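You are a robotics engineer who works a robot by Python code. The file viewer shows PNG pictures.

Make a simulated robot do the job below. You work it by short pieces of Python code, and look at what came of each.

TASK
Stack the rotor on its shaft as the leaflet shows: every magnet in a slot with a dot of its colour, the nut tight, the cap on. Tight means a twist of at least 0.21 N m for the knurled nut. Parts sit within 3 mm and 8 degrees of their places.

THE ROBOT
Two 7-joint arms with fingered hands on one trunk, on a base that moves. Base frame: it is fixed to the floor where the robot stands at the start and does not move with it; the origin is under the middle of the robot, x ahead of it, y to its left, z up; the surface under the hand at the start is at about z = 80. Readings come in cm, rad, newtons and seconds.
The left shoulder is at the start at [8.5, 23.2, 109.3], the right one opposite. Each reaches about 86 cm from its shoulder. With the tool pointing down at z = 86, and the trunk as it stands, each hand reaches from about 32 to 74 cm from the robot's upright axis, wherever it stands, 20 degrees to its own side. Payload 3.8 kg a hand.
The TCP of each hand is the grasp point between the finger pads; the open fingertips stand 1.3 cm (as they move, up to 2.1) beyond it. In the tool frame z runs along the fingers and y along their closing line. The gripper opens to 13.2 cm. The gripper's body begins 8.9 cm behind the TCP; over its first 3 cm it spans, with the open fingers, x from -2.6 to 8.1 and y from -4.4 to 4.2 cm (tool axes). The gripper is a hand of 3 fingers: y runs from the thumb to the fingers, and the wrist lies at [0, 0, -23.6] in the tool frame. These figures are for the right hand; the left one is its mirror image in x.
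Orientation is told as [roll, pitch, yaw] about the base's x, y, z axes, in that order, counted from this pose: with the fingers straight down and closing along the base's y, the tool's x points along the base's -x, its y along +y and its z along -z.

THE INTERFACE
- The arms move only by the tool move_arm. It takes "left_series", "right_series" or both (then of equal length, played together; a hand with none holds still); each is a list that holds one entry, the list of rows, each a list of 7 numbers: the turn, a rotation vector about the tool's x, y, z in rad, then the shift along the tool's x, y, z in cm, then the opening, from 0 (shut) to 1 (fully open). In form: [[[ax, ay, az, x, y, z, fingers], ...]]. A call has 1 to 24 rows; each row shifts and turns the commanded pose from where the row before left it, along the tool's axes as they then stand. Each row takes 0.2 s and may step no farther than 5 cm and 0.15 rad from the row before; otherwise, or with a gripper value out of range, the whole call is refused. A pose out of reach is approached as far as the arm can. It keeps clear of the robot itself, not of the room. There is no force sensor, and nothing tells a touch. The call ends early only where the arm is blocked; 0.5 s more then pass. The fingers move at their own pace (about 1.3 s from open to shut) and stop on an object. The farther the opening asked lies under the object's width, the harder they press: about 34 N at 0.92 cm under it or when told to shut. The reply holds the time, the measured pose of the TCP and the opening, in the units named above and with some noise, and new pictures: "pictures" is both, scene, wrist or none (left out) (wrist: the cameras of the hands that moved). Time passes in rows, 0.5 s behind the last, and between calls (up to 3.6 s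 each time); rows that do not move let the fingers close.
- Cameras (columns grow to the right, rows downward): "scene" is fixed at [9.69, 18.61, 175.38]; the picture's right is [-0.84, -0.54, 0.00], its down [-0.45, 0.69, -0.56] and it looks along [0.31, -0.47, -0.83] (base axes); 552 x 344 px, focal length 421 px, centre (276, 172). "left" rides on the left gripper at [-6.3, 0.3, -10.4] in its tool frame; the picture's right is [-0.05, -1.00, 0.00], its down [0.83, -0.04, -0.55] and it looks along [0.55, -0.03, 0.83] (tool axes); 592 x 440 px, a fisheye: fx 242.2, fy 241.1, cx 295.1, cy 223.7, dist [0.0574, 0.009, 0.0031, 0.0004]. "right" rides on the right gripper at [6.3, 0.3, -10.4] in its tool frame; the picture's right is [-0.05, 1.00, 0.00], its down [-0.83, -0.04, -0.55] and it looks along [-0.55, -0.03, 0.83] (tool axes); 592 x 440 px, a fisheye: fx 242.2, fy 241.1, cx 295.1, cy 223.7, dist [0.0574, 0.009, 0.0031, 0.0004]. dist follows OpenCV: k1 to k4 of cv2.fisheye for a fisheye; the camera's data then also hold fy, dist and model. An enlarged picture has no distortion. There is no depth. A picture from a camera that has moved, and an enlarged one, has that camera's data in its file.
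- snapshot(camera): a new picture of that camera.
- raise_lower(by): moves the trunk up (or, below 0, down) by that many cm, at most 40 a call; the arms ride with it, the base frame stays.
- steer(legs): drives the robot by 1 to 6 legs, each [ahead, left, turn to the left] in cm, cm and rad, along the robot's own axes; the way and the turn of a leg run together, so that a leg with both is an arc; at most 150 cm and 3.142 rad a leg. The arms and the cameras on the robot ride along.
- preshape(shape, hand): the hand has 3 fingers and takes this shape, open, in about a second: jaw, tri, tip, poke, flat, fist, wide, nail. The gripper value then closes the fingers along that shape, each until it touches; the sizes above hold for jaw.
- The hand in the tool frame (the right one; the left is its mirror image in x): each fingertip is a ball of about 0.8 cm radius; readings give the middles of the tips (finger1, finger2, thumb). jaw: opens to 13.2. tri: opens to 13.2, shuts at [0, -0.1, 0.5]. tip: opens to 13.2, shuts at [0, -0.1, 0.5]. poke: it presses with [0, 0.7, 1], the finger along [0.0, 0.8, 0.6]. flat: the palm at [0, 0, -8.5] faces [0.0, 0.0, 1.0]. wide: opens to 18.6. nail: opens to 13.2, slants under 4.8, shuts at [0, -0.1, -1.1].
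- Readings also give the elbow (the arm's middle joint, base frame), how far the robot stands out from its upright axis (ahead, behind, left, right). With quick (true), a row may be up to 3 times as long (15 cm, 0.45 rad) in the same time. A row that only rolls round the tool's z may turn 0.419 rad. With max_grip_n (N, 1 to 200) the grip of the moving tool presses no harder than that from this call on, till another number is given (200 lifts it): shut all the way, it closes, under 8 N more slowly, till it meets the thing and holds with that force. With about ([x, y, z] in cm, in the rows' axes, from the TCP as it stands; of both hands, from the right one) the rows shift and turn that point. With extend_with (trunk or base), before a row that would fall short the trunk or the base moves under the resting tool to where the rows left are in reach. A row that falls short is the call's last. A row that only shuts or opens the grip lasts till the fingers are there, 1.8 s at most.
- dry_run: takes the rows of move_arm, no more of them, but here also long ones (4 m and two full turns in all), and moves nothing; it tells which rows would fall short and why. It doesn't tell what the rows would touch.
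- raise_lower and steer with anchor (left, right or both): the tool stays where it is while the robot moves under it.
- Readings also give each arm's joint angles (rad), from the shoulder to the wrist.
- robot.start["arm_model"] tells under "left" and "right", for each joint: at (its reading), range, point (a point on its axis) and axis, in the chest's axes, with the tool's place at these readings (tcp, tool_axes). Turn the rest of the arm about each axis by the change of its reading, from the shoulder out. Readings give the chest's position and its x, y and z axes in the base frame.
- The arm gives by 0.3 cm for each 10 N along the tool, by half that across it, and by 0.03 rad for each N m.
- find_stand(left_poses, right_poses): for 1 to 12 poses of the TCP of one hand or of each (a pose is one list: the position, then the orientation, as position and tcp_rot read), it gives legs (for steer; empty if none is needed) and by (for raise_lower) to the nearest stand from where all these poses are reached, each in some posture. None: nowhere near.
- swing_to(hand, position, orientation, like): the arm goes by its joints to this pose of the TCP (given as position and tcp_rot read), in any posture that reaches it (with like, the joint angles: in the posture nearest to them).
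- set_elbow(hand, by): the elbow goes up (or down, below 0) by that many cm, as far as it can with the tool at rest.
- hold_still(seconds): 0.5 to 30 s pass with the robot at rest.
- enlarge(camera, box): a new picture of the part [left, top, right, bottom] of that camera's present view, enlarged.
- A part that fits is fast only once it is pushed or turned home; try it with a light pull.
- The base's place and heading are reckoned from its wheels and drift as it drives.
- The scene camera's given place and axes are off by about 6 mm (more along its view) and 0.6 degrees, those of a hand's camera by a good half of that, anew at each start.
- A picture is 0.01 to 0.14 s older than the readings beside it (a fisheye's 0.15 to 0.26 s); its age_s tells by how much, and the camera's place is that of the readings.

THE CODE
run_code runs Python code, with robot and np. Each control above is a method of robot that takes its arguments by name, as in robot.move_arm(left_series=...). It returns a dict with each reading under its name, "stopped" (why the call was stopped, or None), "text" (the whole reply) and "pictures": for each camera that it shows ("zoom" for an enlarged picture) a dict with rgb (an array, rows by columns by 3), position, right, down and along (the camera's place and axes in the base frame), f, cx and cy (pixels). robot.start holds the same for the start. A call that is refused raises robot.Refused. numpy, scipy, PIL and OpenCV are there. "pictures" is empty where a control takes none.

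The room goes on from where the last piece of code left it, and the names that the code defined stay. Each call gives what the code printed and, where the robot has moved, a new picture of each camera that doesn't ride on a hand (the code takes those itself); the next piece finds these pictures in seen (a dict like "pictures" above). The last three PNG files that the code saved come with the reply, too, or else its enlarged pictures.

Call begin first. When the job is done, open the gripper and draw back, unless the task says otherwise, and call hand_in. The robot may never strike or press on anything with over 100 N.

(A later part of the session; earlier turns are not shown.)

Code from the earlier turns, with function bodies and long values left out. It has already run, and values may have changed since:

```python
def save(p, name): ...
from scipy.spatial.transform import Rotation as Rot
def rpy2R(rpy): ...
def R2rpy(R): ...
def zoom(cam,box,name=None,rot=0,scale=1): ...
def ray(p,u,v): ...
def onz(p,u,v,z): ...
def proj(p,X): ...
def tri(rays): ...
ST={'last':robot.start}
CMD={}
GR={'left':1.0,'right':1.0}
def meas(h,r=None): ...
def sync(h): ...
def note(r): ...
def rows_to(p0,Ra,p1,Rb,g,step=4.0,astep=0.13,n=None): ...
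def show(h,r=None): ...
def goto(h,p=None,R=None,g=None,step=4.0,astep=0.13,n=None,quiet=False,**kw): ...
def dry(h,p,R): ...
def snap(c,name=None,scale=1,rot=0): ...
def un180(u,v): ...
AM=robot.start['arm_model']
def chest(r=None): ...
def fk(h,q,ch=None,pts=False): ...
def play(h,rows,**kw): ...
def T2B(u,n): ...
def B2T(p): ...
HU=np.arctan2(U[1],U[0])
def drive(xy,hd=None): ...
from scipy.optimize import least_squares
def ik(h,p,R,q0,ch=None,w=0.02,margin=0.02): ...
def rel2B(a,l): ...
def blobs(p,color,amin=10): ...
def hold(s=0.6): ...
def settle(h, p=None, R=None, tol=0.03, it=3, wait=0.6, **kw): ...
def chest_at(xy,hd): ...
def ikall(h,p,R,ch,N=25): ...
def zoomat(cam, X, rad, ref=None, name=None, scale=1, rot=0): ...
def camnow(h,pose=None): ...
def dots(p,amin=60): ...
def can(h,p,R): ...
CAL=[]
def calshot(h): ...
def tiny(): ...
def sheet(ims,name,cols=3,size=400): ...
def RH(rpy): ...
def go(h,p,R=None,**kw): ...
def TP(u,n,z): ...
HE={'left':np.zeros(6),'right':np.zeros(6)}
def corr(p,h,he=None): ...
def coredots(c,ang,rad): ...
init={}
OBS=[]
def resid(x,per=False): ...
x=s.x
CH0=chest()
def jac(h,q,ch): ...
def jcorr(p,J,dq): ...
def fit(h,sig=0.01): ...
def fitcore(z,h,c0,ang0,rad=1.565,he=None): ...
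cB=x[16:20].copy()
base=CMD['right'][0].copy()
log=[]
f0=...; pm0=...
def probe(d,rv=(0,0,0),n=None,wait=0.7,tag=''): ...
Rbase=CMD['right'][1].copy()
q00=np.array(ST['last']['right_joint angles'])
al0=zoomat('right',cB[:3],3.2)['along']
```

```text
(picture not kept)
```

```python
go('right',base,Rbase,quiet=True); hold(0.8)
zr=zoomat('right',cB[:3],3.2); fr,_,_=fitcore(zr,'right',cB[:3],cB[3]); pmr=meas('right')[0]
def probe(d,rv=(0,0,0),n=None,wait=0.7,tag=''):
    goto('right',base+d,Rot.from_rotvec(rv).as_matrix()@Rbase,quiet=True,n=n); hold(wait)
    z=zoomat('right',cB[:3],3.2); zz=dict(z)
    for k in ('position','right','down','along'): zz[k]=zr[k]
    f,rm,k=fitcore(zz,'right',cB[:3],cB[3]); pm=meas('right')[0]
    print(np.array(d),'img',-(f-fr)[:3],round(-(f-fr)[3],4),'read',pm-pmr,'camread',z['position']-zr['position'],tag)
for k in range(1,9): probe((0.03*k,0,0))
for k in range(7,-1,-1): probe((0.03*k,0,0))
for k in range(1,6): probe((0,0.04*k,0))
for k in range(4,-1,-1): probe((0,0.04*k,0))
for k in range(2): probe((0,0,-0.5)); probe((0,0,0))
tiny()
```

```text
[0.03 0.   0.  ] img [-0.004  0.007 -0.007] 0.0002 read [ 0.    0.01 -0.01] camread [-0.01  0.01  0.  ] 
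[0.06 0.   0.  ] img [ 0.049 -0.083 -0.009] 0.0 read [-0.01 -0.02 -0.08] camread [ 0.02 -0.14  0.01] 
[0.09 0.   0.  ] img [ 0.051 -0.08  -0.004] 0.0002 read [-0.01 -0.02 -0.07] camread [ 0.02 -0.14  0.02] 
[0.12 0.   0.  ] img [ 0.051 -0.081 -0.006] 0.0001 read [-0.01 -0.02 -0.08] camread [ 0.02 -0.14  0.02] 
[0.15 0.   0.  ] img [ 0.052 -0.081 -0.005] 0.0001 read [-0.01 -0.02 -0.07] camread [ 0.02 -0.14  0.02] 
[0.18 0.   0.  ] img [ 0.051 -0.081 -0.005] 0.0001 read [-0.01 -0.02 -0.07] camread [ 0.02 -0.14  0.02] 
[0.21 0.   0.  ] img [ 0.131 -0.016  0.017] 0.0003 read [ 0.17  0.06 -0.05] camread [ 0.05 -0.09 -0.04] 
[0.24 0.   0.  ] img [ 0.188 -0.111 -0.009] 0.0001 read [ 0.08  0.01 -0.21] camread [ 0.1  -0.23  0.03] 
[0.21 0.   0.  ] img [ 0.19  -0.106 -0.004] 0.0002 read [ 0.08  0.01 -0.2 ] camread [ 0.1  -0.22  0.03] 
[0.18 0.   0.  ] img [ 0.189 -0.109 -0.003] 0.0002 read [ 0.08  0.01 -0.2 ] camread [ 0.1  -0.23  0.03] 
[0.15 0.   0.  ] img [ 0.1   -0.062 -0.042] 0.0001 read [ 0.01 -0.01 -0.12] camread [ 0.18 -0.13  0.02] 
[0.12 0.   0.  ] img [ 0.097 -0.063 -0.048] 0.0001 read [ 0.01 -0.01 -0.13] camread [ 0.18 -0.13  0.02] 
[0.09 0.   0.  ] img [ 0.097 -0.068 -0.047] 0.0 read [ 0.01 -0.02 -0.13] camread [ 0.18 -0.13  0.02] 
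[0.06 0.   0.  ] img [ 0.097 -0.066 -0.048] 0.0 read [ 0.01 -0.02 -0.13] camread [ 0.18 -0.13  0.02] 
[0.03 0.   0.  ] img [-0.036 -0.039 -0.039] -0.0 read [-0.22  0.01 -0.13] camread [-0.1  -0.11 -0.12] 
[0. 0. 0.] img [-0.042 -0.033 -0.048] 0.0001 read [-0.23  0.02 -0.14] camread [-0.1  -0.11 -0.12] 
[0.   0.04 0.  ] img [-0.041 -0.035 -0.045] 0.0 read [-0.23  0.02 -0.13] camread [-0.1  -0.11 -0.12] 
[0.   0.08 0.  ] img [-0.092  0.052 -0.03 ] 0.0001 read [-0.12  0.01 -0.12] camread [-0.09 -0.05  0.02] 
[0.   0.12 0.  ] img [-0.094  0.051 -0.035] 0.0001 read [-0.12  0.01 -0.12] camread [-0.1  -0.05  0.02] 
[0.   0.16 0.  ] img [-0.094  0.05  -0.035] 0.0001 read [-0.12  0.01 -0.12] camread [-0.1  -0.05  0.02] 
[0.  0.2 0. ] img [-0.012  0.111 -0.021] 0.0002 read [-0.06  0.22 -0.12] camread [-0.04  0.02  0.03] 
[0.   0.16 0.  ] img [-0.008  0.1   -0.033] -0.0 read [-0.06  0.21 -0.12] camread [-0.04  0.01  0.03] 
[0.   0.12 0.  ] img [-0.008  0.103 -0.032] 0.0 read [-0.06  0.21 -0.12] camread [-0.04  0.02  0.03] 
[0.   0.08 0.  ] img [-0.041 -0.041 -0.029] 0.0 read [-0.2  -0.1  -0.19] camread [-0.07 -0.1   0.  ] 
[0.   0.04 0.  ] img [-0.04  -0.033 -0.024] 0.0001 read [-0.2  -0.1  -0.19] camread [-0.07 -0.09  0.  ] 
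[0. 0. 0.] img [-0.04  -0.036 -0.026] 0.0001 read [-0.2  -0.1  -0.19] camread [-0.07 -0.09  0.  ] 
[ 0.   0.  -0.5] img [-0.053 -0.046 -0.495] 0.0002 read [ 0.01 -0.06 -0.52] camread [-0.18 -0.02 -0.48] 
[0 0 0] img [-0.037 -0.062 -0.071] -0.0001 read [-0.18 -0.03 -0.22] camread [-0.03 -0.08  0.  ] 
[ 0.   0.  -0.5] img [-0.06  -0.063 -0.53 ] 0.0001 read [-0.17 -0.1  -0.62] camread [ 0.   -0.13 -0.46] 
[0 0 0] img [ 0.034 -0.013  0.004] 0.0001 read [ 0.07  0.07 -0.16] camread [ 0.1  -0.01  0.04]
at 272 s; pictures: scene, t.png
```

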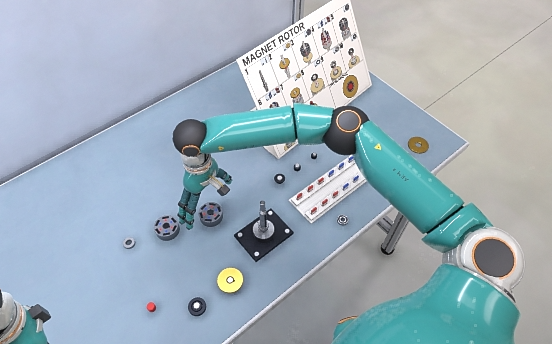

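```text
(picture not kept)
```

```python
MNT={}
for h in ['left','right']:
    cs=[c for c in CAL if c['h']==h]
    Ms=[c['tcp'][1].T@np.array([c['cam'][k] for k in ('right','down','along')]).T for c in cs]
    Rm=Rot.from_matrix(Ms).mean().as_matrix()
    ts=np.array([c['tcp'][1].T@(c['cam']['position']-c['tcp'][0]) for c in cs])
    print(h,ts.mean(0),ts.std(0),Rm.T,(Rot.from_matrix(Ms)*Rot.from_matrix(Rm).inv()).as_rotvec().std(0))
    MNT[h]=(ts.mean(0),Rm)
def mkcam(z,pose,mnt):
    p,R=pose; q=dict(z); q['position']=p+R@mnt[0]; q['right'],q['down'],q['along']=(R@mnt[1]).T; return q
MC={}
for h in ['left','right']:
    idx=[i for i,c in enumerate(CAL) if c['h']==h]; O=[o for o in OBS if CAL[o[0]]['h']==h]
    pid={ci:k//2 for k,ci in enumerate(idx)}; NP=len(idx)//2
    poses=[]
    for k in range(NP):
        c=CAL[idx[2*k]]; M=np.array([c['cam'][a] for a in ('right','down','along')]).T
        Rc=Rot.from_matrix(M@MNT[h][1].T); Rm=Rot.from_matrix([Rc.as_matrix(),c['tcp'][1]]).mean().as_matrix()
        poses.append(((c['cam']['position']-Rm@MNT[h][0]+c['tcp'][0])/2,Rm))
    def res(x):
        mnt=(MNT[h][0]+x[:3],MNT[h][1]@Rot.from_rotvec(x[3:6]).as_matrix())
        cs={'A':x[6:10],'B':np.r_[x[10:12],x[8]+x[14],x[12]]}; rad=x[13]; nu=x[22:].reshape(NP,6); out=[];cache={}
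        for ci,j,u,v in O:
            c=CAL[ci]
            if ci not in cache:
                k=pid[ci]; p,R=poses[k]; w=np.zeros(3);dp=np.zeros(3)
                for (pt,a),d in zip(c['J'],x[15:22]): w+=a*d; dp+=np.cross(a*d,p-pt)
                cam=mkcam(c['cam'],(p+dp+nu[k,:3],Rot.from_rotvec(w+nu[k,3:]).as_matrix()@R),mnt)
                cache[ci]=proj(cam,coredots(cs[c['core']][:3],cs[c['core']][3],rad))
            out.append((cache[ci][j]-[u,v])/0.25)
        return np.r_[np.ravel(out),(nu[:,:3]/0.05).ravel(),(nu[:,3:]/0.0015).ravel(),x[:3]/0.35,x[3:6]/0.006,x[14]/0.02,x[15:22]/0.002]
    s=least_squares(res,np.r_[np.zeros(6),init['A'],init['B'][[0,1,3]],1.56,0,np.zeros(7),np.zeros(6*NP)]); y=s.x
    cov=np.linalg.inv(s.jac.T@s.jac)
    print(h,'px rms',0.25*np.sqrt(np.mean(s.fun[:2*len(O)]**2)),'mount',y[:6],'+-',np.sqrt(np.diag(cov))[:6],'\n cores',y[6:15],'dq',y[15:22]); print(y[22:].reshape(NP,6).std(0))
    MC[h]=(MNT[h][0]+y[:3],MNT[h][1]@Rot.from_rotvec(y[3:6]).as_matrix())
```

```text
left [ -6.294   0.356 -10.325] [0.113 0.102 0.079] [[-0.052 -0.999 -0.   ]
 [ 0.831 -0.043 -0.555]
 [ 0.554 -0.029  0.832]] [0.001 0.001 0.001]
right [  6.326   0.314 -10.338] [0.083 0.129 0.076] [[-0.052  0.999 -0.   ]
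 [-0.83  -0.044 -0.556]
 [-0.555 -0.029  0.831]] [0.001 0.001 0.001]
left px rms 0.03794353846709334 mount [-0.087 -0.004 -0.11  -0.003  0.008  0.006] +- [0.045 0.04  0.129 0.001 0.002 0.003] 
 cores [ 58.903  -9.028  82.395  -2.916  51.943 -17.82    3.037   1.557  -0.005] dq [ 0.    -0.001 -0.001  0.001  0.001 -0.    -0.   ]
[0.04  0.036 0.048 0.    0.    0.001]
right px rms 0.04047287828267542 mount [ 0.05   0.26   0.547 -0.002  0.003  0.003] +- [0.03  0.032 0.105 0.001 0.002 0.003] 
 cores [ 59.091  -9.035  82.447  -2.914  52.119 -17.868   3.039   1.562   0.003] dq [-0.    -0.    -0.    -0.    -0.    -0.001  0.   ]
[0.051 0.031 0.04  0.    0.001 0.001]
at 272 s; pictures: none, as the robot has not moved
```

```python
def estpose(h,z):
    M=np.array([z[a] for a in ('right','down','along')]).T; p,R=meas(h)
    Rm=Rot.from_matrix([M@MNT[h][1].T,R]).mean().as_matrix()
    return ((z['position']-Rm@MNT[h][0]+p)/2,Rm)
def look(h,X,rad,name=None,scale=1,rot=0,frame='est'):
    ref=mkcam(camnow(h),meas(h),MC[h])
    z=zoomat(h,X,rad,ref,name,scale,rot)
    pose=estpose(h,z) if frame=='est' else CMD[h] if frame=='cmd' else frame
    c=mkcam(z,pose,MC[h]); c['pose']=pose; c['h']=h
    return c
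def lookR(az,down):
    # left tool pointing along azimuth az (base), pitched down, camera on top
    zt=np.array([np.cos(az)*np.cos(down),np.sin(az)*np.cos(down),-np.sin(down)])
    yt=np.array([-np.sin(az),np.cos(az),0.]); xt=np.cross(yt,zt)
    return np.array([xt,yt,zt]).T
SH=np.r_[TP(64,14.5,95)]
print(lookR(HU+np.pi,0.2))
for daz in [0,0.3,0.6]:
  for dn in [0.1,0.35]:
    az=HU+np.pi+daz; R=lookR(az,dn); p=np.r_[SH[:2]-15*np.array([np.cos(az),np.sin(az)]),88]
    t=dry('left',p,R).split('\n')[0]
    q,e=ik('left',p,R,np.array(ST['last']['left_joint angles'])); P=fk('left',q,pts=True)[2]
    print(daz,dn,B2T(p),t[:150],q,round(e,2),B2T(P[3]),P[3][2])
print(ST['last']['left_joint angles'])
```

```text
[[ 0.059  0.954 -0.293]
 [ 0.19  -0.299 -0.935]
 [-0.98   0.    -0.199]]
0 0.1 [79.  14.5] left hand would fall short: row 6, 7, 8, 9, 10 (row 6: joint 4, 5 at its end (1 is at the shoulder); short by 0.3 cm and 0.035 rad; another posture of [ 1.582  1.328 -1.607  1.825 -2.81  -0.765 -0.712] 0.0 [120.528  -3.268] 106.30017426885793
0 0.35 [79.  14.5] every row is in reach [ 0.851  0.896 -0.278  1.891 -1.194  1.103 -2.541] 0.0 [117.34   -9.372] 88.13601298179347
0.3 0.1 [78.33  10.067] left hand would fall short: row 4, 5, 6, 7, 8, 9, 10 (row 4: joint 2, 4 at its end (1 is at the shoulder); short by 1.3 cm and 0.105 rad; another post [ 1.044  1.423 -1.104  2.231 -2.502 -0.281 -1.122] 0.0 [124.687 -10.721] 101.83695377898039
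0.3 0.35 [78.33  10.067] left hand would fall short: row 5, 6, 7, 8, 9, 10 (row 5: joint 2, 4 at its end (1 is at the shoulder); short by 2.3 cm and 0.175 rad; another posture [ 1.467  1.525 -1.43   2.33  -2.626 -0.067 -0.834] 0.0 [124.021  -8.399] 108.46821273219759
0.6 0.1 [76.38  6.03] left hand would fall short: row 4, 5, 6, 7, 8, 9, 10 (row 4: joint 4 at its end (1 is at the shoulder); short by 3.6 cm and 0.262 rad; another posture [ 0.166  0.076 -0.     2.493 -2.037  1.087 -2.352] 0.28 [ 98.273 -32.838] 75.21752427141834
0.6 0.35 [76.38  6.03] left hand would fall short: row 4, 5, 6, 7, 8, 9, 10 (row 4: joint 4 at its end (1 is at the shoulder); short by 2.3 cm and 0.157 rad; the last pose i [ 0.371  0.179  0.002  2.493 -2.2    1.318 -2.062] 2.9 [100.892 -25.671] 74.73132543990603
[2.133, 1.723, -1.255, 1.801, -1.208, 1.843, 0.613]
at 272 s; pictures: scene
```

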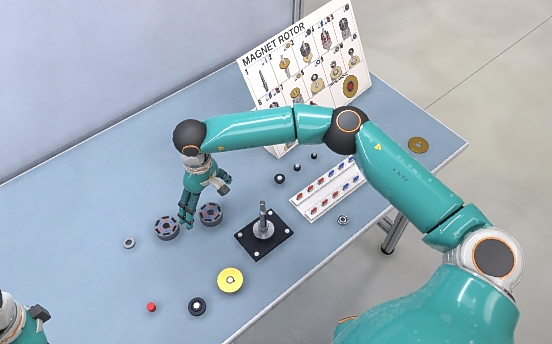

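```python
def lookR2(az,down): return lookR(az,down)@np.diag([-1.,-1,1])
go('right',TP(68,26,102),RH((0,0,0.1)),quiet=True)
go('right',TP(62,18,102),RH((0,0,0.0)))
for daz in [-0.3,0,0.3,0.6]:
  for dn in [0.7,0.95]:
    az=HU+np.pi+daz; R=lookR2(az,dn); p=np.r_[SH[:2]-15*np.array([np.cos(az),np.sin(az)]),88]
    t=dry('left',p,R).split('\n')[0]
    q,e=ik('left',p,R,np.array(ST['last']['left_joint angles'])); P=fk('left',q,pts=True)[2]
    print(daz,dn,B2T(p),t[:100],q,round(e,2),B2T(P[3]),round(P[3][2]))
hold()
V1=look('right',TP(64,14.5,90),7,'a.png',2,180)
```

```text
right t 274.1 pos [39.73, -23.46, 101.9] rot [0.001, 0.002, -0.299] w 13.18 stop None
   err [ 0.021  0.054 -0.1  ] [0.002 0.002 0.005]
-0.3 0.7 [78.33  18.933] every row is in reach [ 1.616  1.101 -1.094  1.566 -0.859  1.166  0.33 ] 0.0 [115.24    1.761] 104
-0.3 0.95 [78.33  18.933] every row is in reach [ 1.768  1.088 -1.189  1.635 -1.056  1.208  0.54 ] 0.0 [113.755   3.076] 108
0 0.7 [79.  14.5] every row is in reach [ 1.596  1.357 -1.193  2.002 -0.985  0.74   0.701] 0.0 [120.661  -3.337] 108
0 0.95 [79.  14.5] every row is in reach [ 1.762  1.286 -1.244  2.014 -1.226  0.935  1.015] 0.0 [118.313  -0.801] 110
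0.3 0.7 [78.33  10.067] every row is in reach [ 1.501  1.466 -1.142  2.374 -1.687  0.545  1.591] 0.0 [122.886  -6.461] 108
0.3 0.95 [78.33  10.067] every row is in reach [ 1.685  1.35  -1.162  2.333 -1.64   0.885  1.707] 0.0 [120.015  -2.621] 109
0.6 0.7 [76.38  6.03] left hand would fall short: row 8, 9, 10 (row 8: joint 4 at its end (1 is at the shoulder); short by [ 0.778  0.086 -0.003  2.493 -2.422  1.987  1.365] 3.39 [ 95.47  -12.944] 76
0.6 0.95 [76.38  6.03] left hand would fall short: row 10 (row 10: joint 4, 6 at its end (1 is at the shoulder); short by 1 [ 1.039  0.481 -0.293  2.493 -2.193  1.987  1.91 ] 1.12 [104.719  -3.904] 83
at 275 s; pictures: scene, a.png
```

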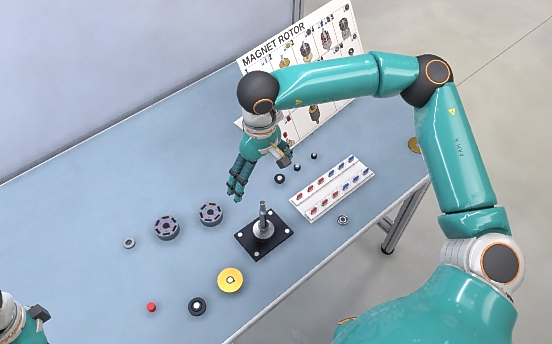

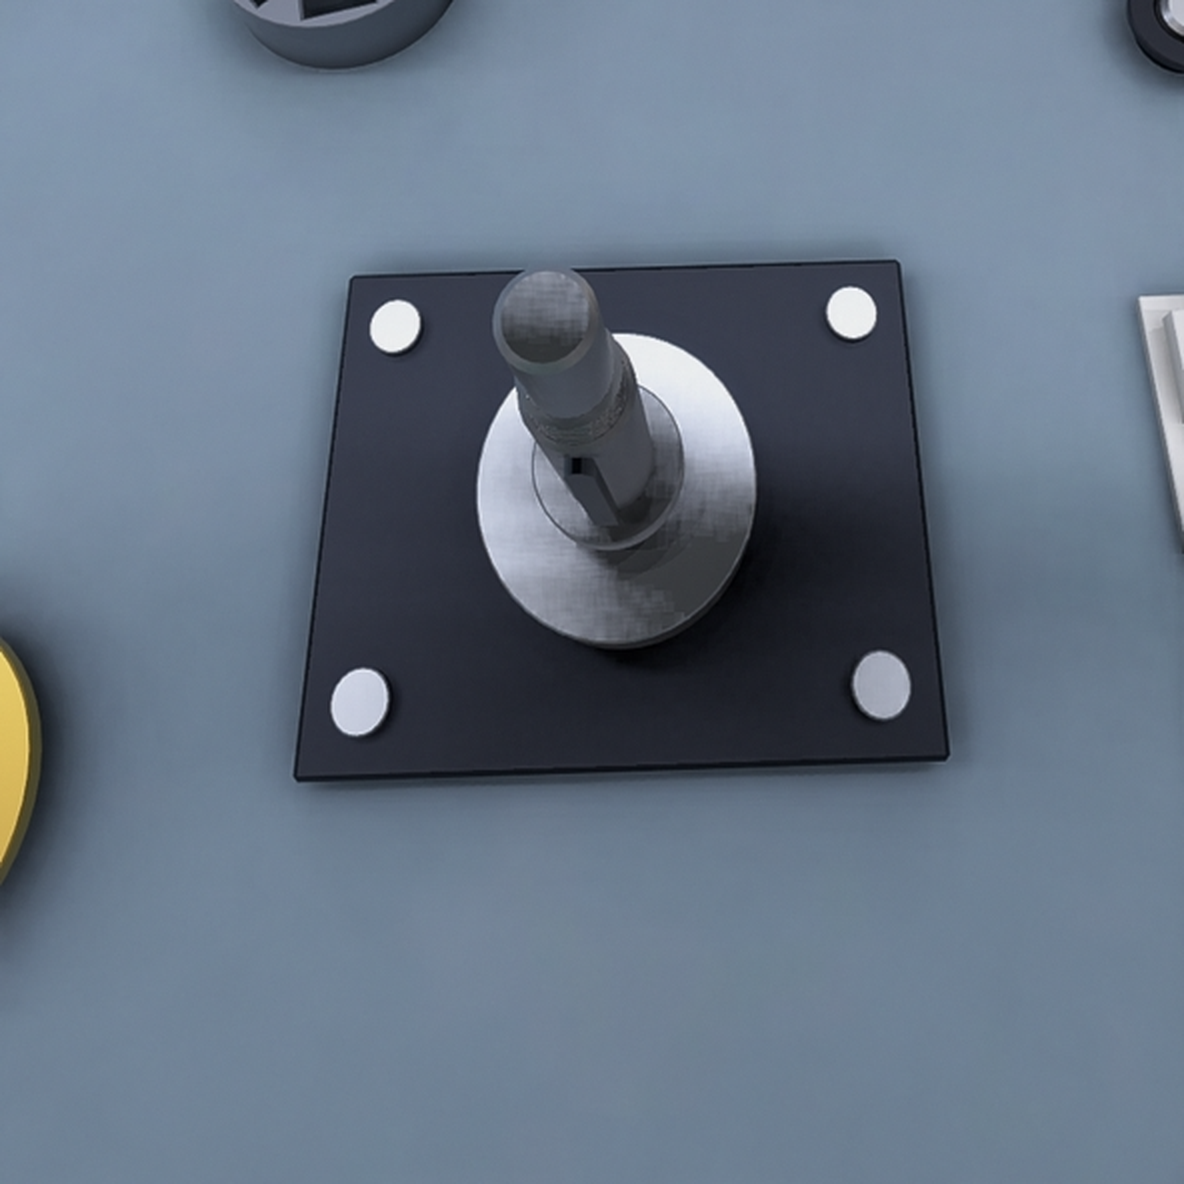

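```python
OBS_R=lookR2(HU+np.pi,0.85)
go('left',TP(90,14.5,97),OBS_R,quiet=True)
go('left',TP(80,14.5,89),OBS_R,step=3)
hold()
p=snap('left','a.png',1.5,180)
V2=look('left',TP(64,14.5,89.5),7,'b.png',2,180)
print(V2['position'],B2T(V2['position']))
```

```text
left t 277.7 pos [42.04, -5.24, 88.81] rot [0.002, 0.719, 1.272] w 13.2 stop None
   err [ 0.291  0.051 -0.19 ] [0.002 0.001 0.003]
[45.098  6.125 92.456] [91.895 14.284]
at 278 s; pictures: scene, a.png, b.png
```

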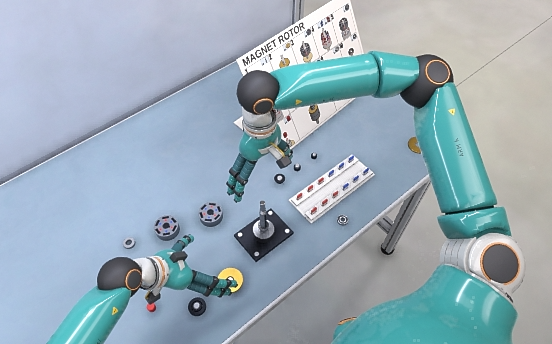

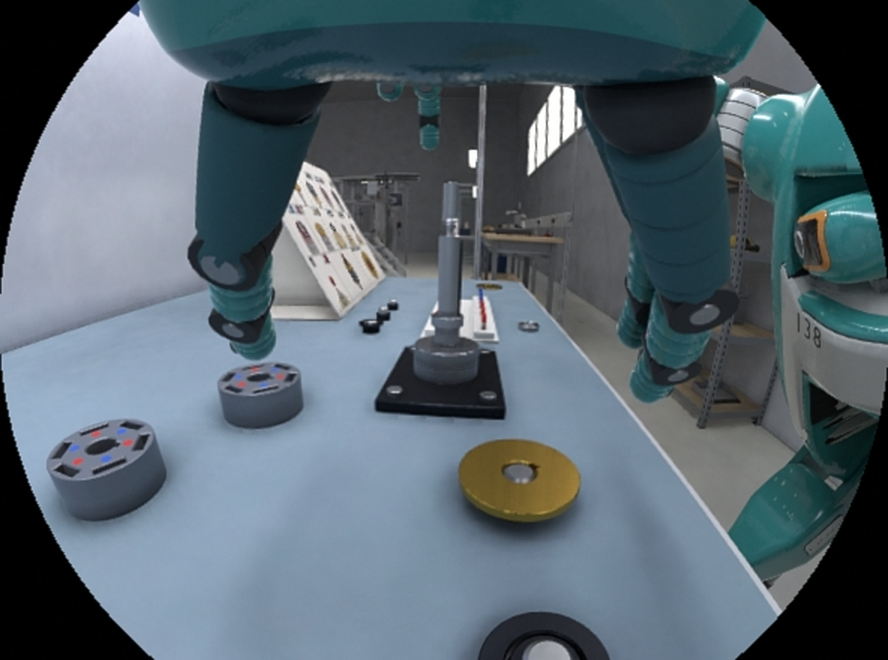

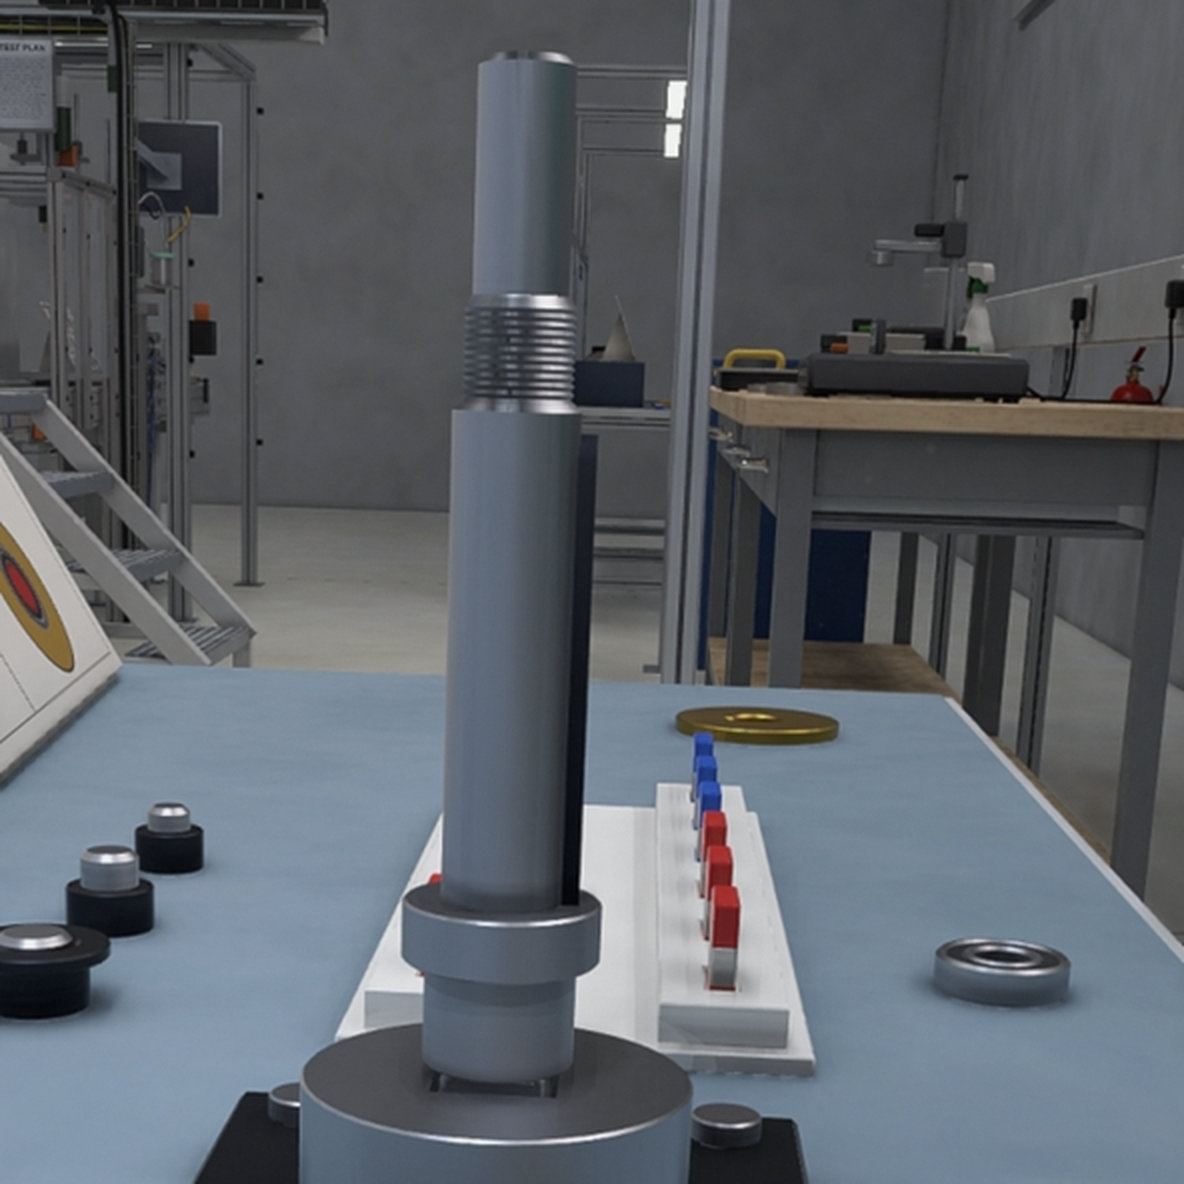

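```python
def D(u,v,s=2,rot=True,W=592,H=592):
    u=(u+0.5)/s-0.5; v=(v+0.5)/s-0.5
    return (W-1-u,H-1-v) if rot else (u,v)
X,e=tri([ray(V1,*D(546,315)),ray(V2,*D(527,50))]); print('top',X,B2T(X),e)
for z in [83]: print('boss',onz(V1,*D(616,488),z),B2T(onz(V1,*D(616,488),z)))
SHX=X[:2].copy()
def onplane(p,u,v,P0,nrm):
    o,d=ray(p,u,v); return o+d*((np.array(P0)-o)@nrm)/(d@nrm)
def side(p,u,v,ctr=None):
    ctr=SHX if ctr is None else ctr
    nr=np.r_[ctr-p['position'][:2],0]; nr/=np.linalg.norm(nr)
    X=onplane(p,u,v,np.r_[ctr,90],nr); t=np.array([-nr[1],nr[0],0])
    return np.array([(X-np.r_[ctr,0])@t,X[2]])
for n,(a,b) in dict(top=((478,62),(576,64)),threadtop=((466,302),(574,303)),threadbot=((463,398),(573,400)),body=((452,410),(581,413)),key=((581,435),(598,435)),bodybot=((442,900),(580,903)),collar=((402,905),(601,908)),boss=((300,1080),(692,1085))).items():
    A,B=side(V2,*D(*a)),side(V2,*D(*b)); print(n,A,B,'dia',abs(A[0]-B[0]))
for zz in (81.2,81.4):
  bolts=np.array([onz(V1,*D(*b),zz) for b in [(396,326),(852,313),(882,685),(360,702)]]); print(bolts.mean(0),[B2T(b) for b in bolts])
print('bolt tri',tri([ray(V1,*D(882,685)),ray(V2,*D(726,1115))]))
```

```text
top [ 37.822 -20.598  96.078] [64.219 15.328] [0.059, 0.059]
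boss [ 37.787 -20.544  83.   ] [64.261 15.279]
top [ 0.514 95.918] [-0.638 95.926] dia 1.151772418574526
threadtop [ 0.587 93.21 ] [-0.716 93.234] dia 1.3031350763513134
threadbot [ 0.595 92.086] [-0.747 92.1  ] dia 1.342219062432393
body [ 0.726 91.94 ] [-0.85  91.949] dia 1.5765562032160187
key [-0.86  91.687] [-1.068 91.693] dia 0.20803563407102676
bodybot [ 0.711 85.782] [-1.075 85.796] dia 1.7862733273943123
collar [ 1.228 85.7  ] [-1.349 85.738] dia 2.577069306105381
boss [ 2.537 83.275] [-2.65  83.368] dia 5.186532877495381
[ 37.882 -20.606  81.2  ] [array([68.963, 18.814]), array([59.333, 18.584]), array([59.488, 11.966]), array([69.131, 12.186])]
[ 37.856 -20.61   81.4  ] [array([68.921, 18.768]), array([59.354, 18.539]), array([59.508, 11.964]), array([69.088, 12.183])]
bolt tri (array([ 33.158, -24.07 ,  81.398]), [0.05, 0.05])
at 278 s; pictures: none, as the robot has not moved
```

```python
go('right',TP(52,12,97),quiet=True)
ims=[]
def shape(h,s):
    r=note(robot.preshape(shape=s,hand=h)); GR[h]=1.0; return r
for s in ['tip','tri','nail']:
    r=shape('right',s); print(s,r['right_width'],r['right_fingertips'])
    for g in [0.45,0.25,0.12]:
        goto('right',g=g,quiet=True); r=hold(); print('  ',g,r['right_width'],r['right_fingertips'])
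        if g in (0.45,0.12):
            ims.append(snap('right')['rgb'][::-1,::-1])
    ims.append(look('left',TP(52,12,99),7)['rgb'][::-1,::-1])
sheet(ims,'a.png',3,500)
```

```text
tip 13.18 [[1.22, 7.43, 0.48], [-1.14, 7.36, 0.56], [-0.01, -7.46, 0.41]]
   0.45 5.85 [[1.19, 3.67, 0.54], [-1.24, 3.71, 0.51], [-0.02, -3.92, 0.36]]
   0.25 3.22 [[1.16, 2.34, 0.5], [-1.17, 2.37, 0.48], [-0.02, -2.62, 0.39]]
   0.12 1.56 [[1.15, 1.51, 0.51], [-1.2, 1.53, 0.51], [0.03, -1.57, 0.42]]
tri 13.2 [[1.19, 7.18, 0.63], [-1.25, 7.17, 0.62], [-0.01, -7.34, 0.57]]
   0.45 5.83 [[1.2, 3.61, 0.5], [-1.22, 3.68, 0.48], [0.05, -3.91, 0.42]]
   0.25 3.23 [[1.15, 2.52, 0.53], [-1.2, 2.53, 0.43], [-0.05, -2.59, 0.41]]
   0.12 1.53 [[1.25, 1.68, 0.59], [-1.15, 1.6, 0.54], [0.02, -1.7, 0.41]]
nail 12.46 [[1.14, 7.38, 0.58], [-1.2, 7.3, 0.6], [0.07, -7.25, 0.48]]
   0.45 5.91 [[1.19, 3.69, -0.34], [-1.14, 3.69, -0.31], [0.03, -3.91, -0.44]]
   0.25 3.36 [[1.14, 2.55, -1.12], [-1.13, 2.48, -1.15], [-0.02, -2.6, -1.2]]
   0.12 1.5 [[1.22, 1.51, -1.11], [-1.21, 1.48, -1.1], [0.04, -1.66, -1.26]]
at 302 s; pictures: scene, a.png
```

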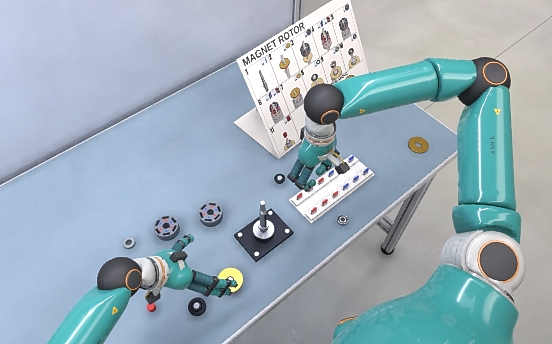

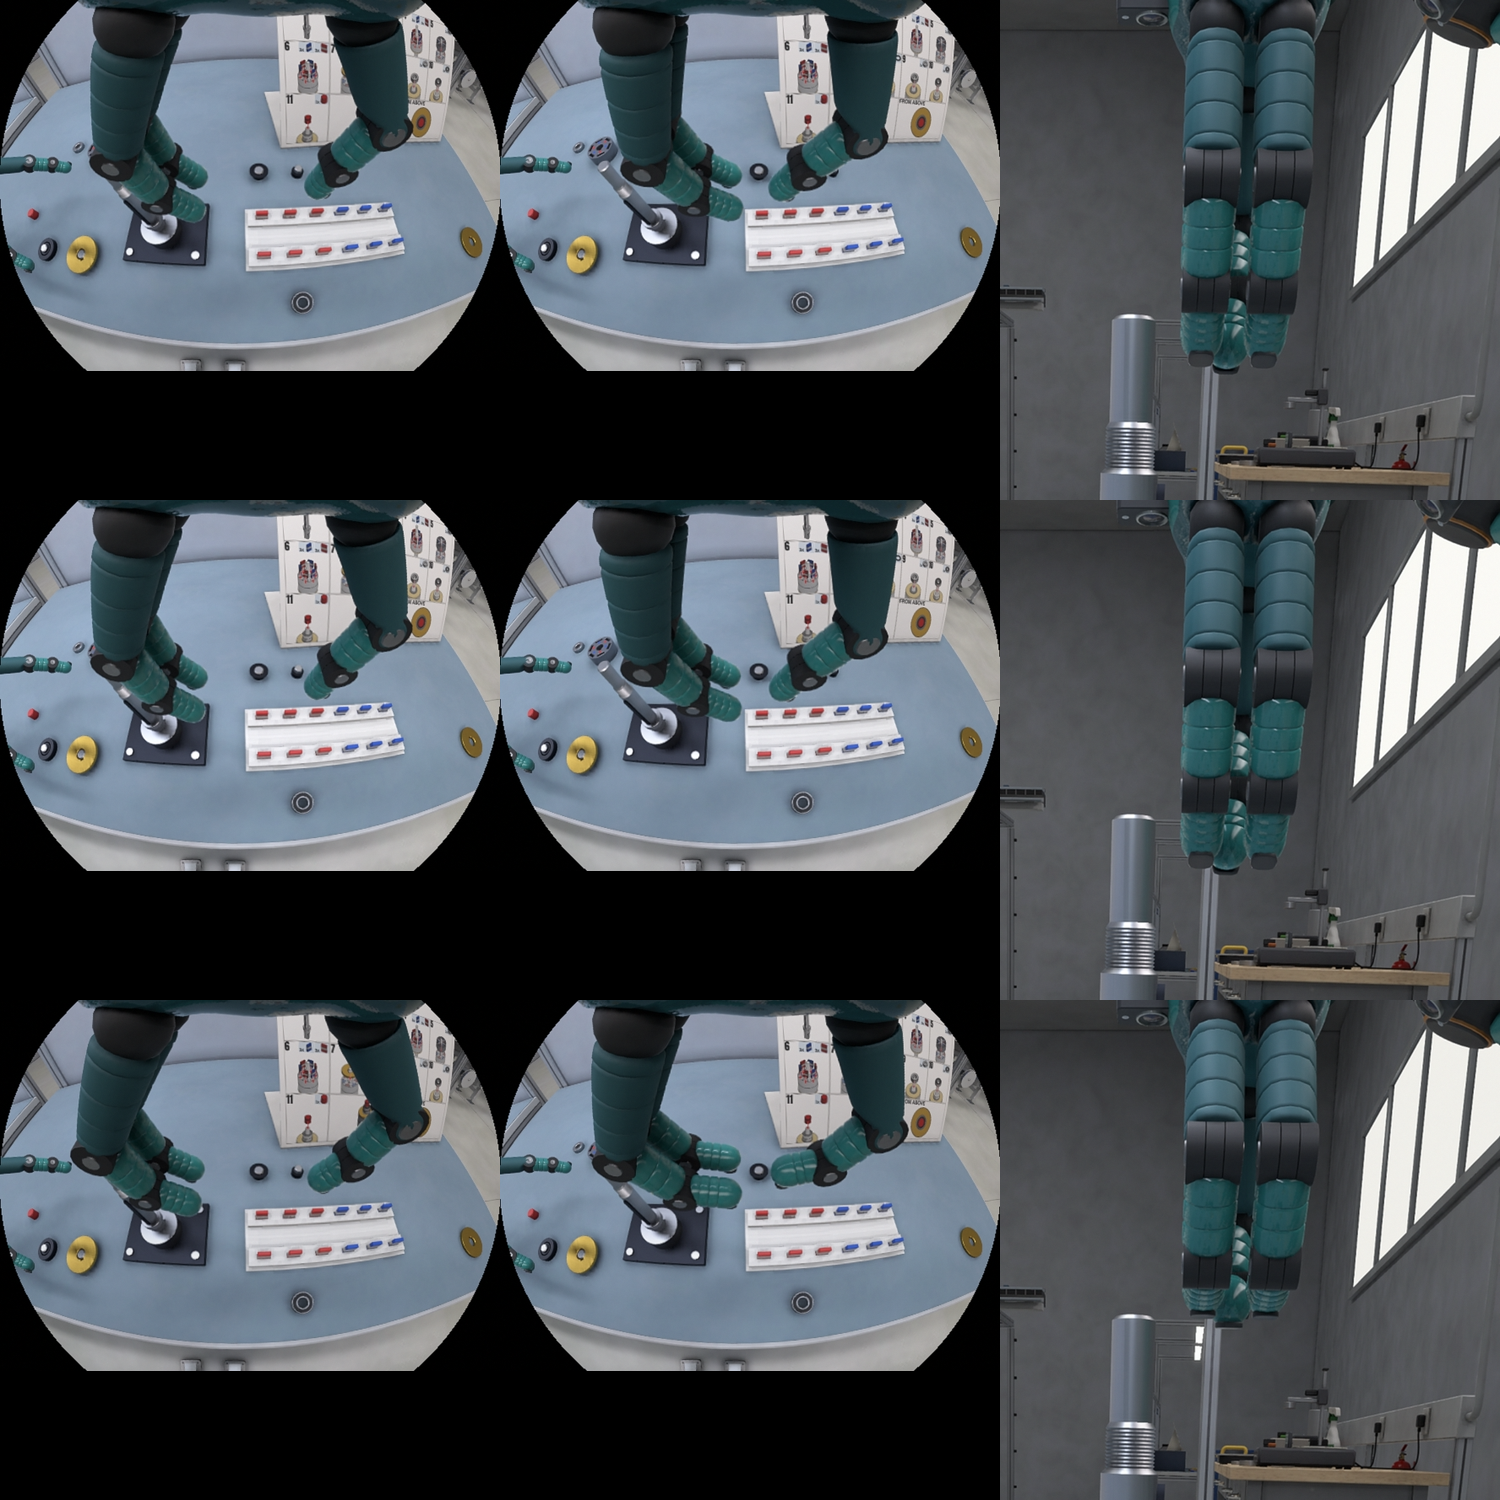

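```python
shape('right','jaw')
go('right',TP(52,8,100),quiet=True,g=0.15)
go('right',TP(54,7,91),RH((0,0,1.57)),quiet=True)
go('left',TP(76,6,90),quiet=True)
ims=[];FV={}
for s in ['jaw','tip','tri','nail']:
    go('right',TP(52,7,91),quiet=True)
    shape('right',s)
    goto('right',g=0.13,quiet=True); r=hold(); print(s,r['right_width'],r['right_fingertips'])
    FV[s]=look('left',TP(52,7,93),6.5); FV[s]['rp']=meas('right'); ims.append(FV[s]['rgb'][::-1,::-1])
sheet(ims,'a.png',2,700)
```

```text
jaw 1.64 [[1.28, 1.58, 0.61], [-1.17, 1.58, 0.58], [0.05, -1.73, 0.42]]
tip 1.7 [[1.2, 1.57, 0.48], [-1.14, 1.6, 0.51], [0.02, -1.83, 0.38]]
tri 1.79 [[1.19, 1.56, 0.51], [-1.17, 1.59, 0.52], [-0.04, -1.92, 0.37]]
nail 1.73 [[1.2, 1.67, -1.11], [-1.26, 1.64, -1.09], [-0.05, -1.75, -1.14]]
at 327 s; pictures: scene, a.png
```

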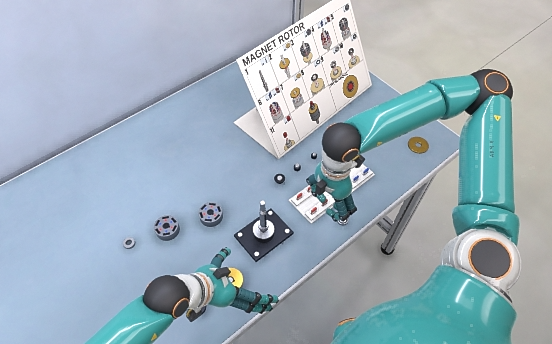

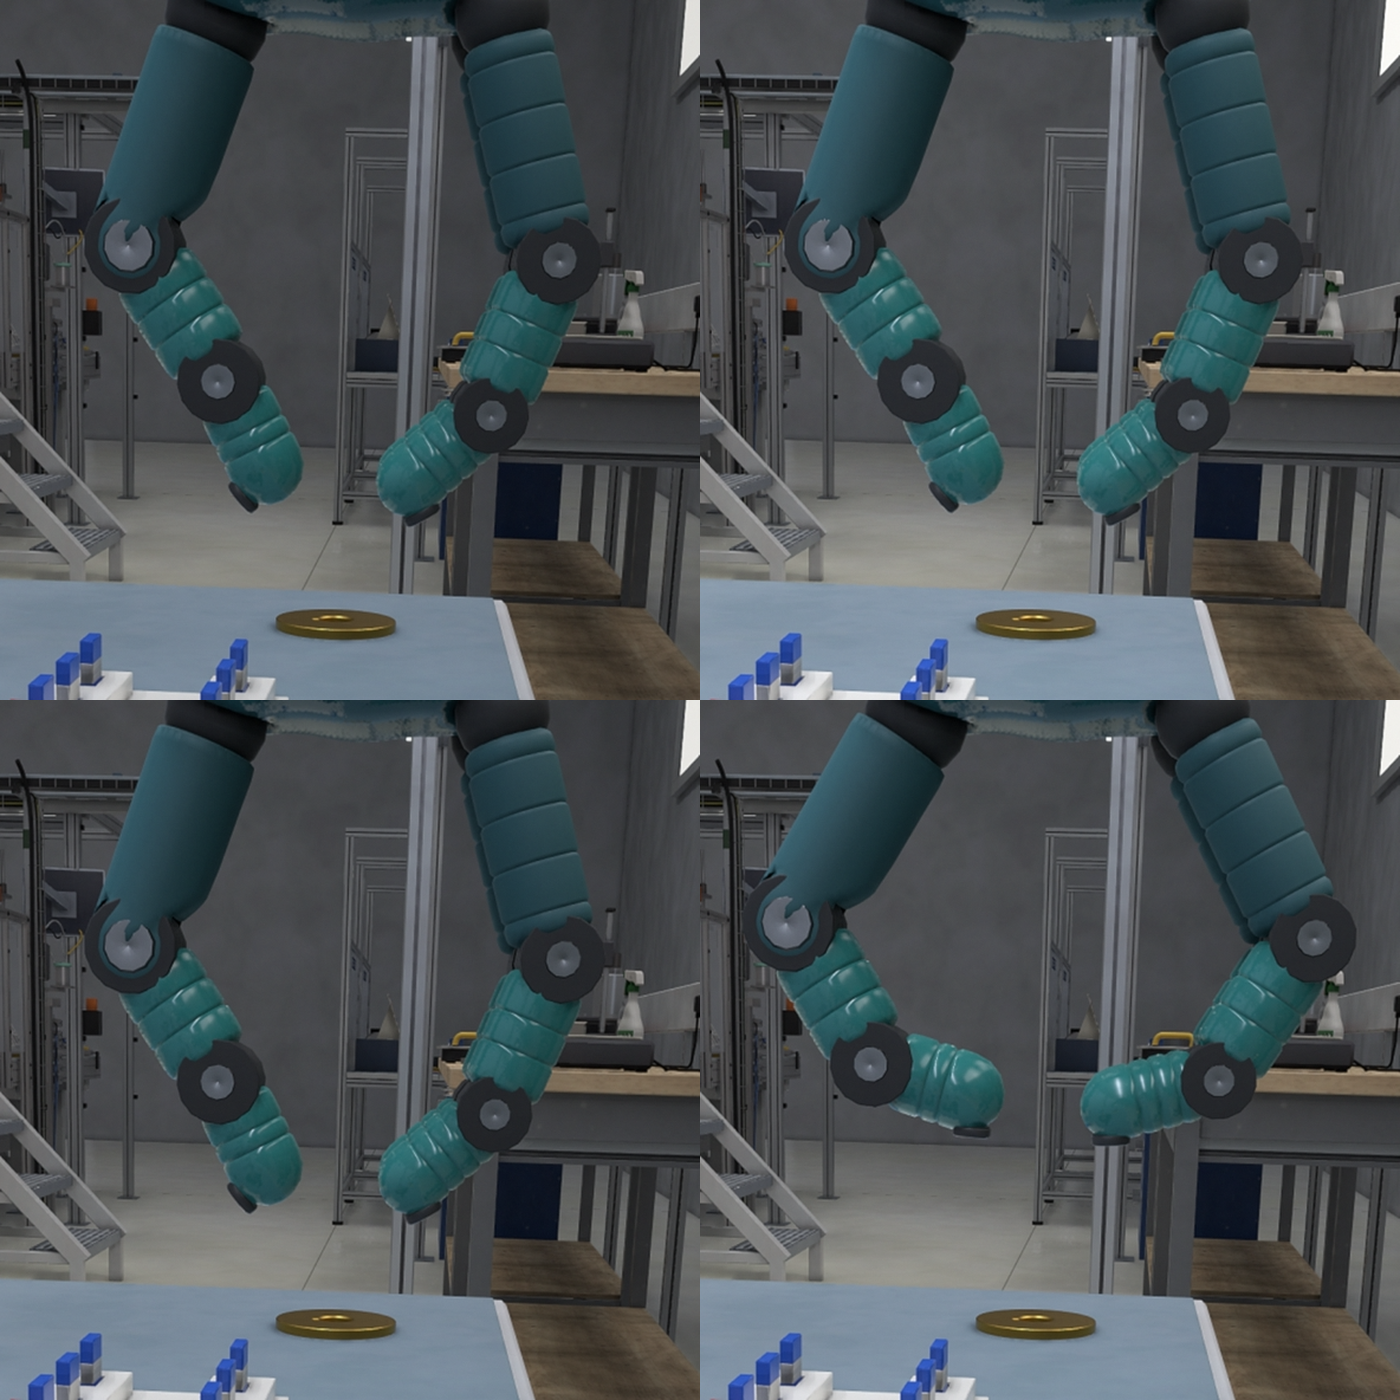

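```python
shape('right','jaw') if False else None
goto('right',TP(48,9,94),quiet=True)
shape('right','jaw')
go('right',TP(47,12,90),RH((0,0,0.0)),quiet=True,g=0.8); hold()
T1=look('right',TP(48,12,82.5),6,'a.png',2,180)
T2=look('left',TP(51,10,82),3,'b.png',2,180)
```

```text
at 332 s; pictures: scene, a.png, b.png
```

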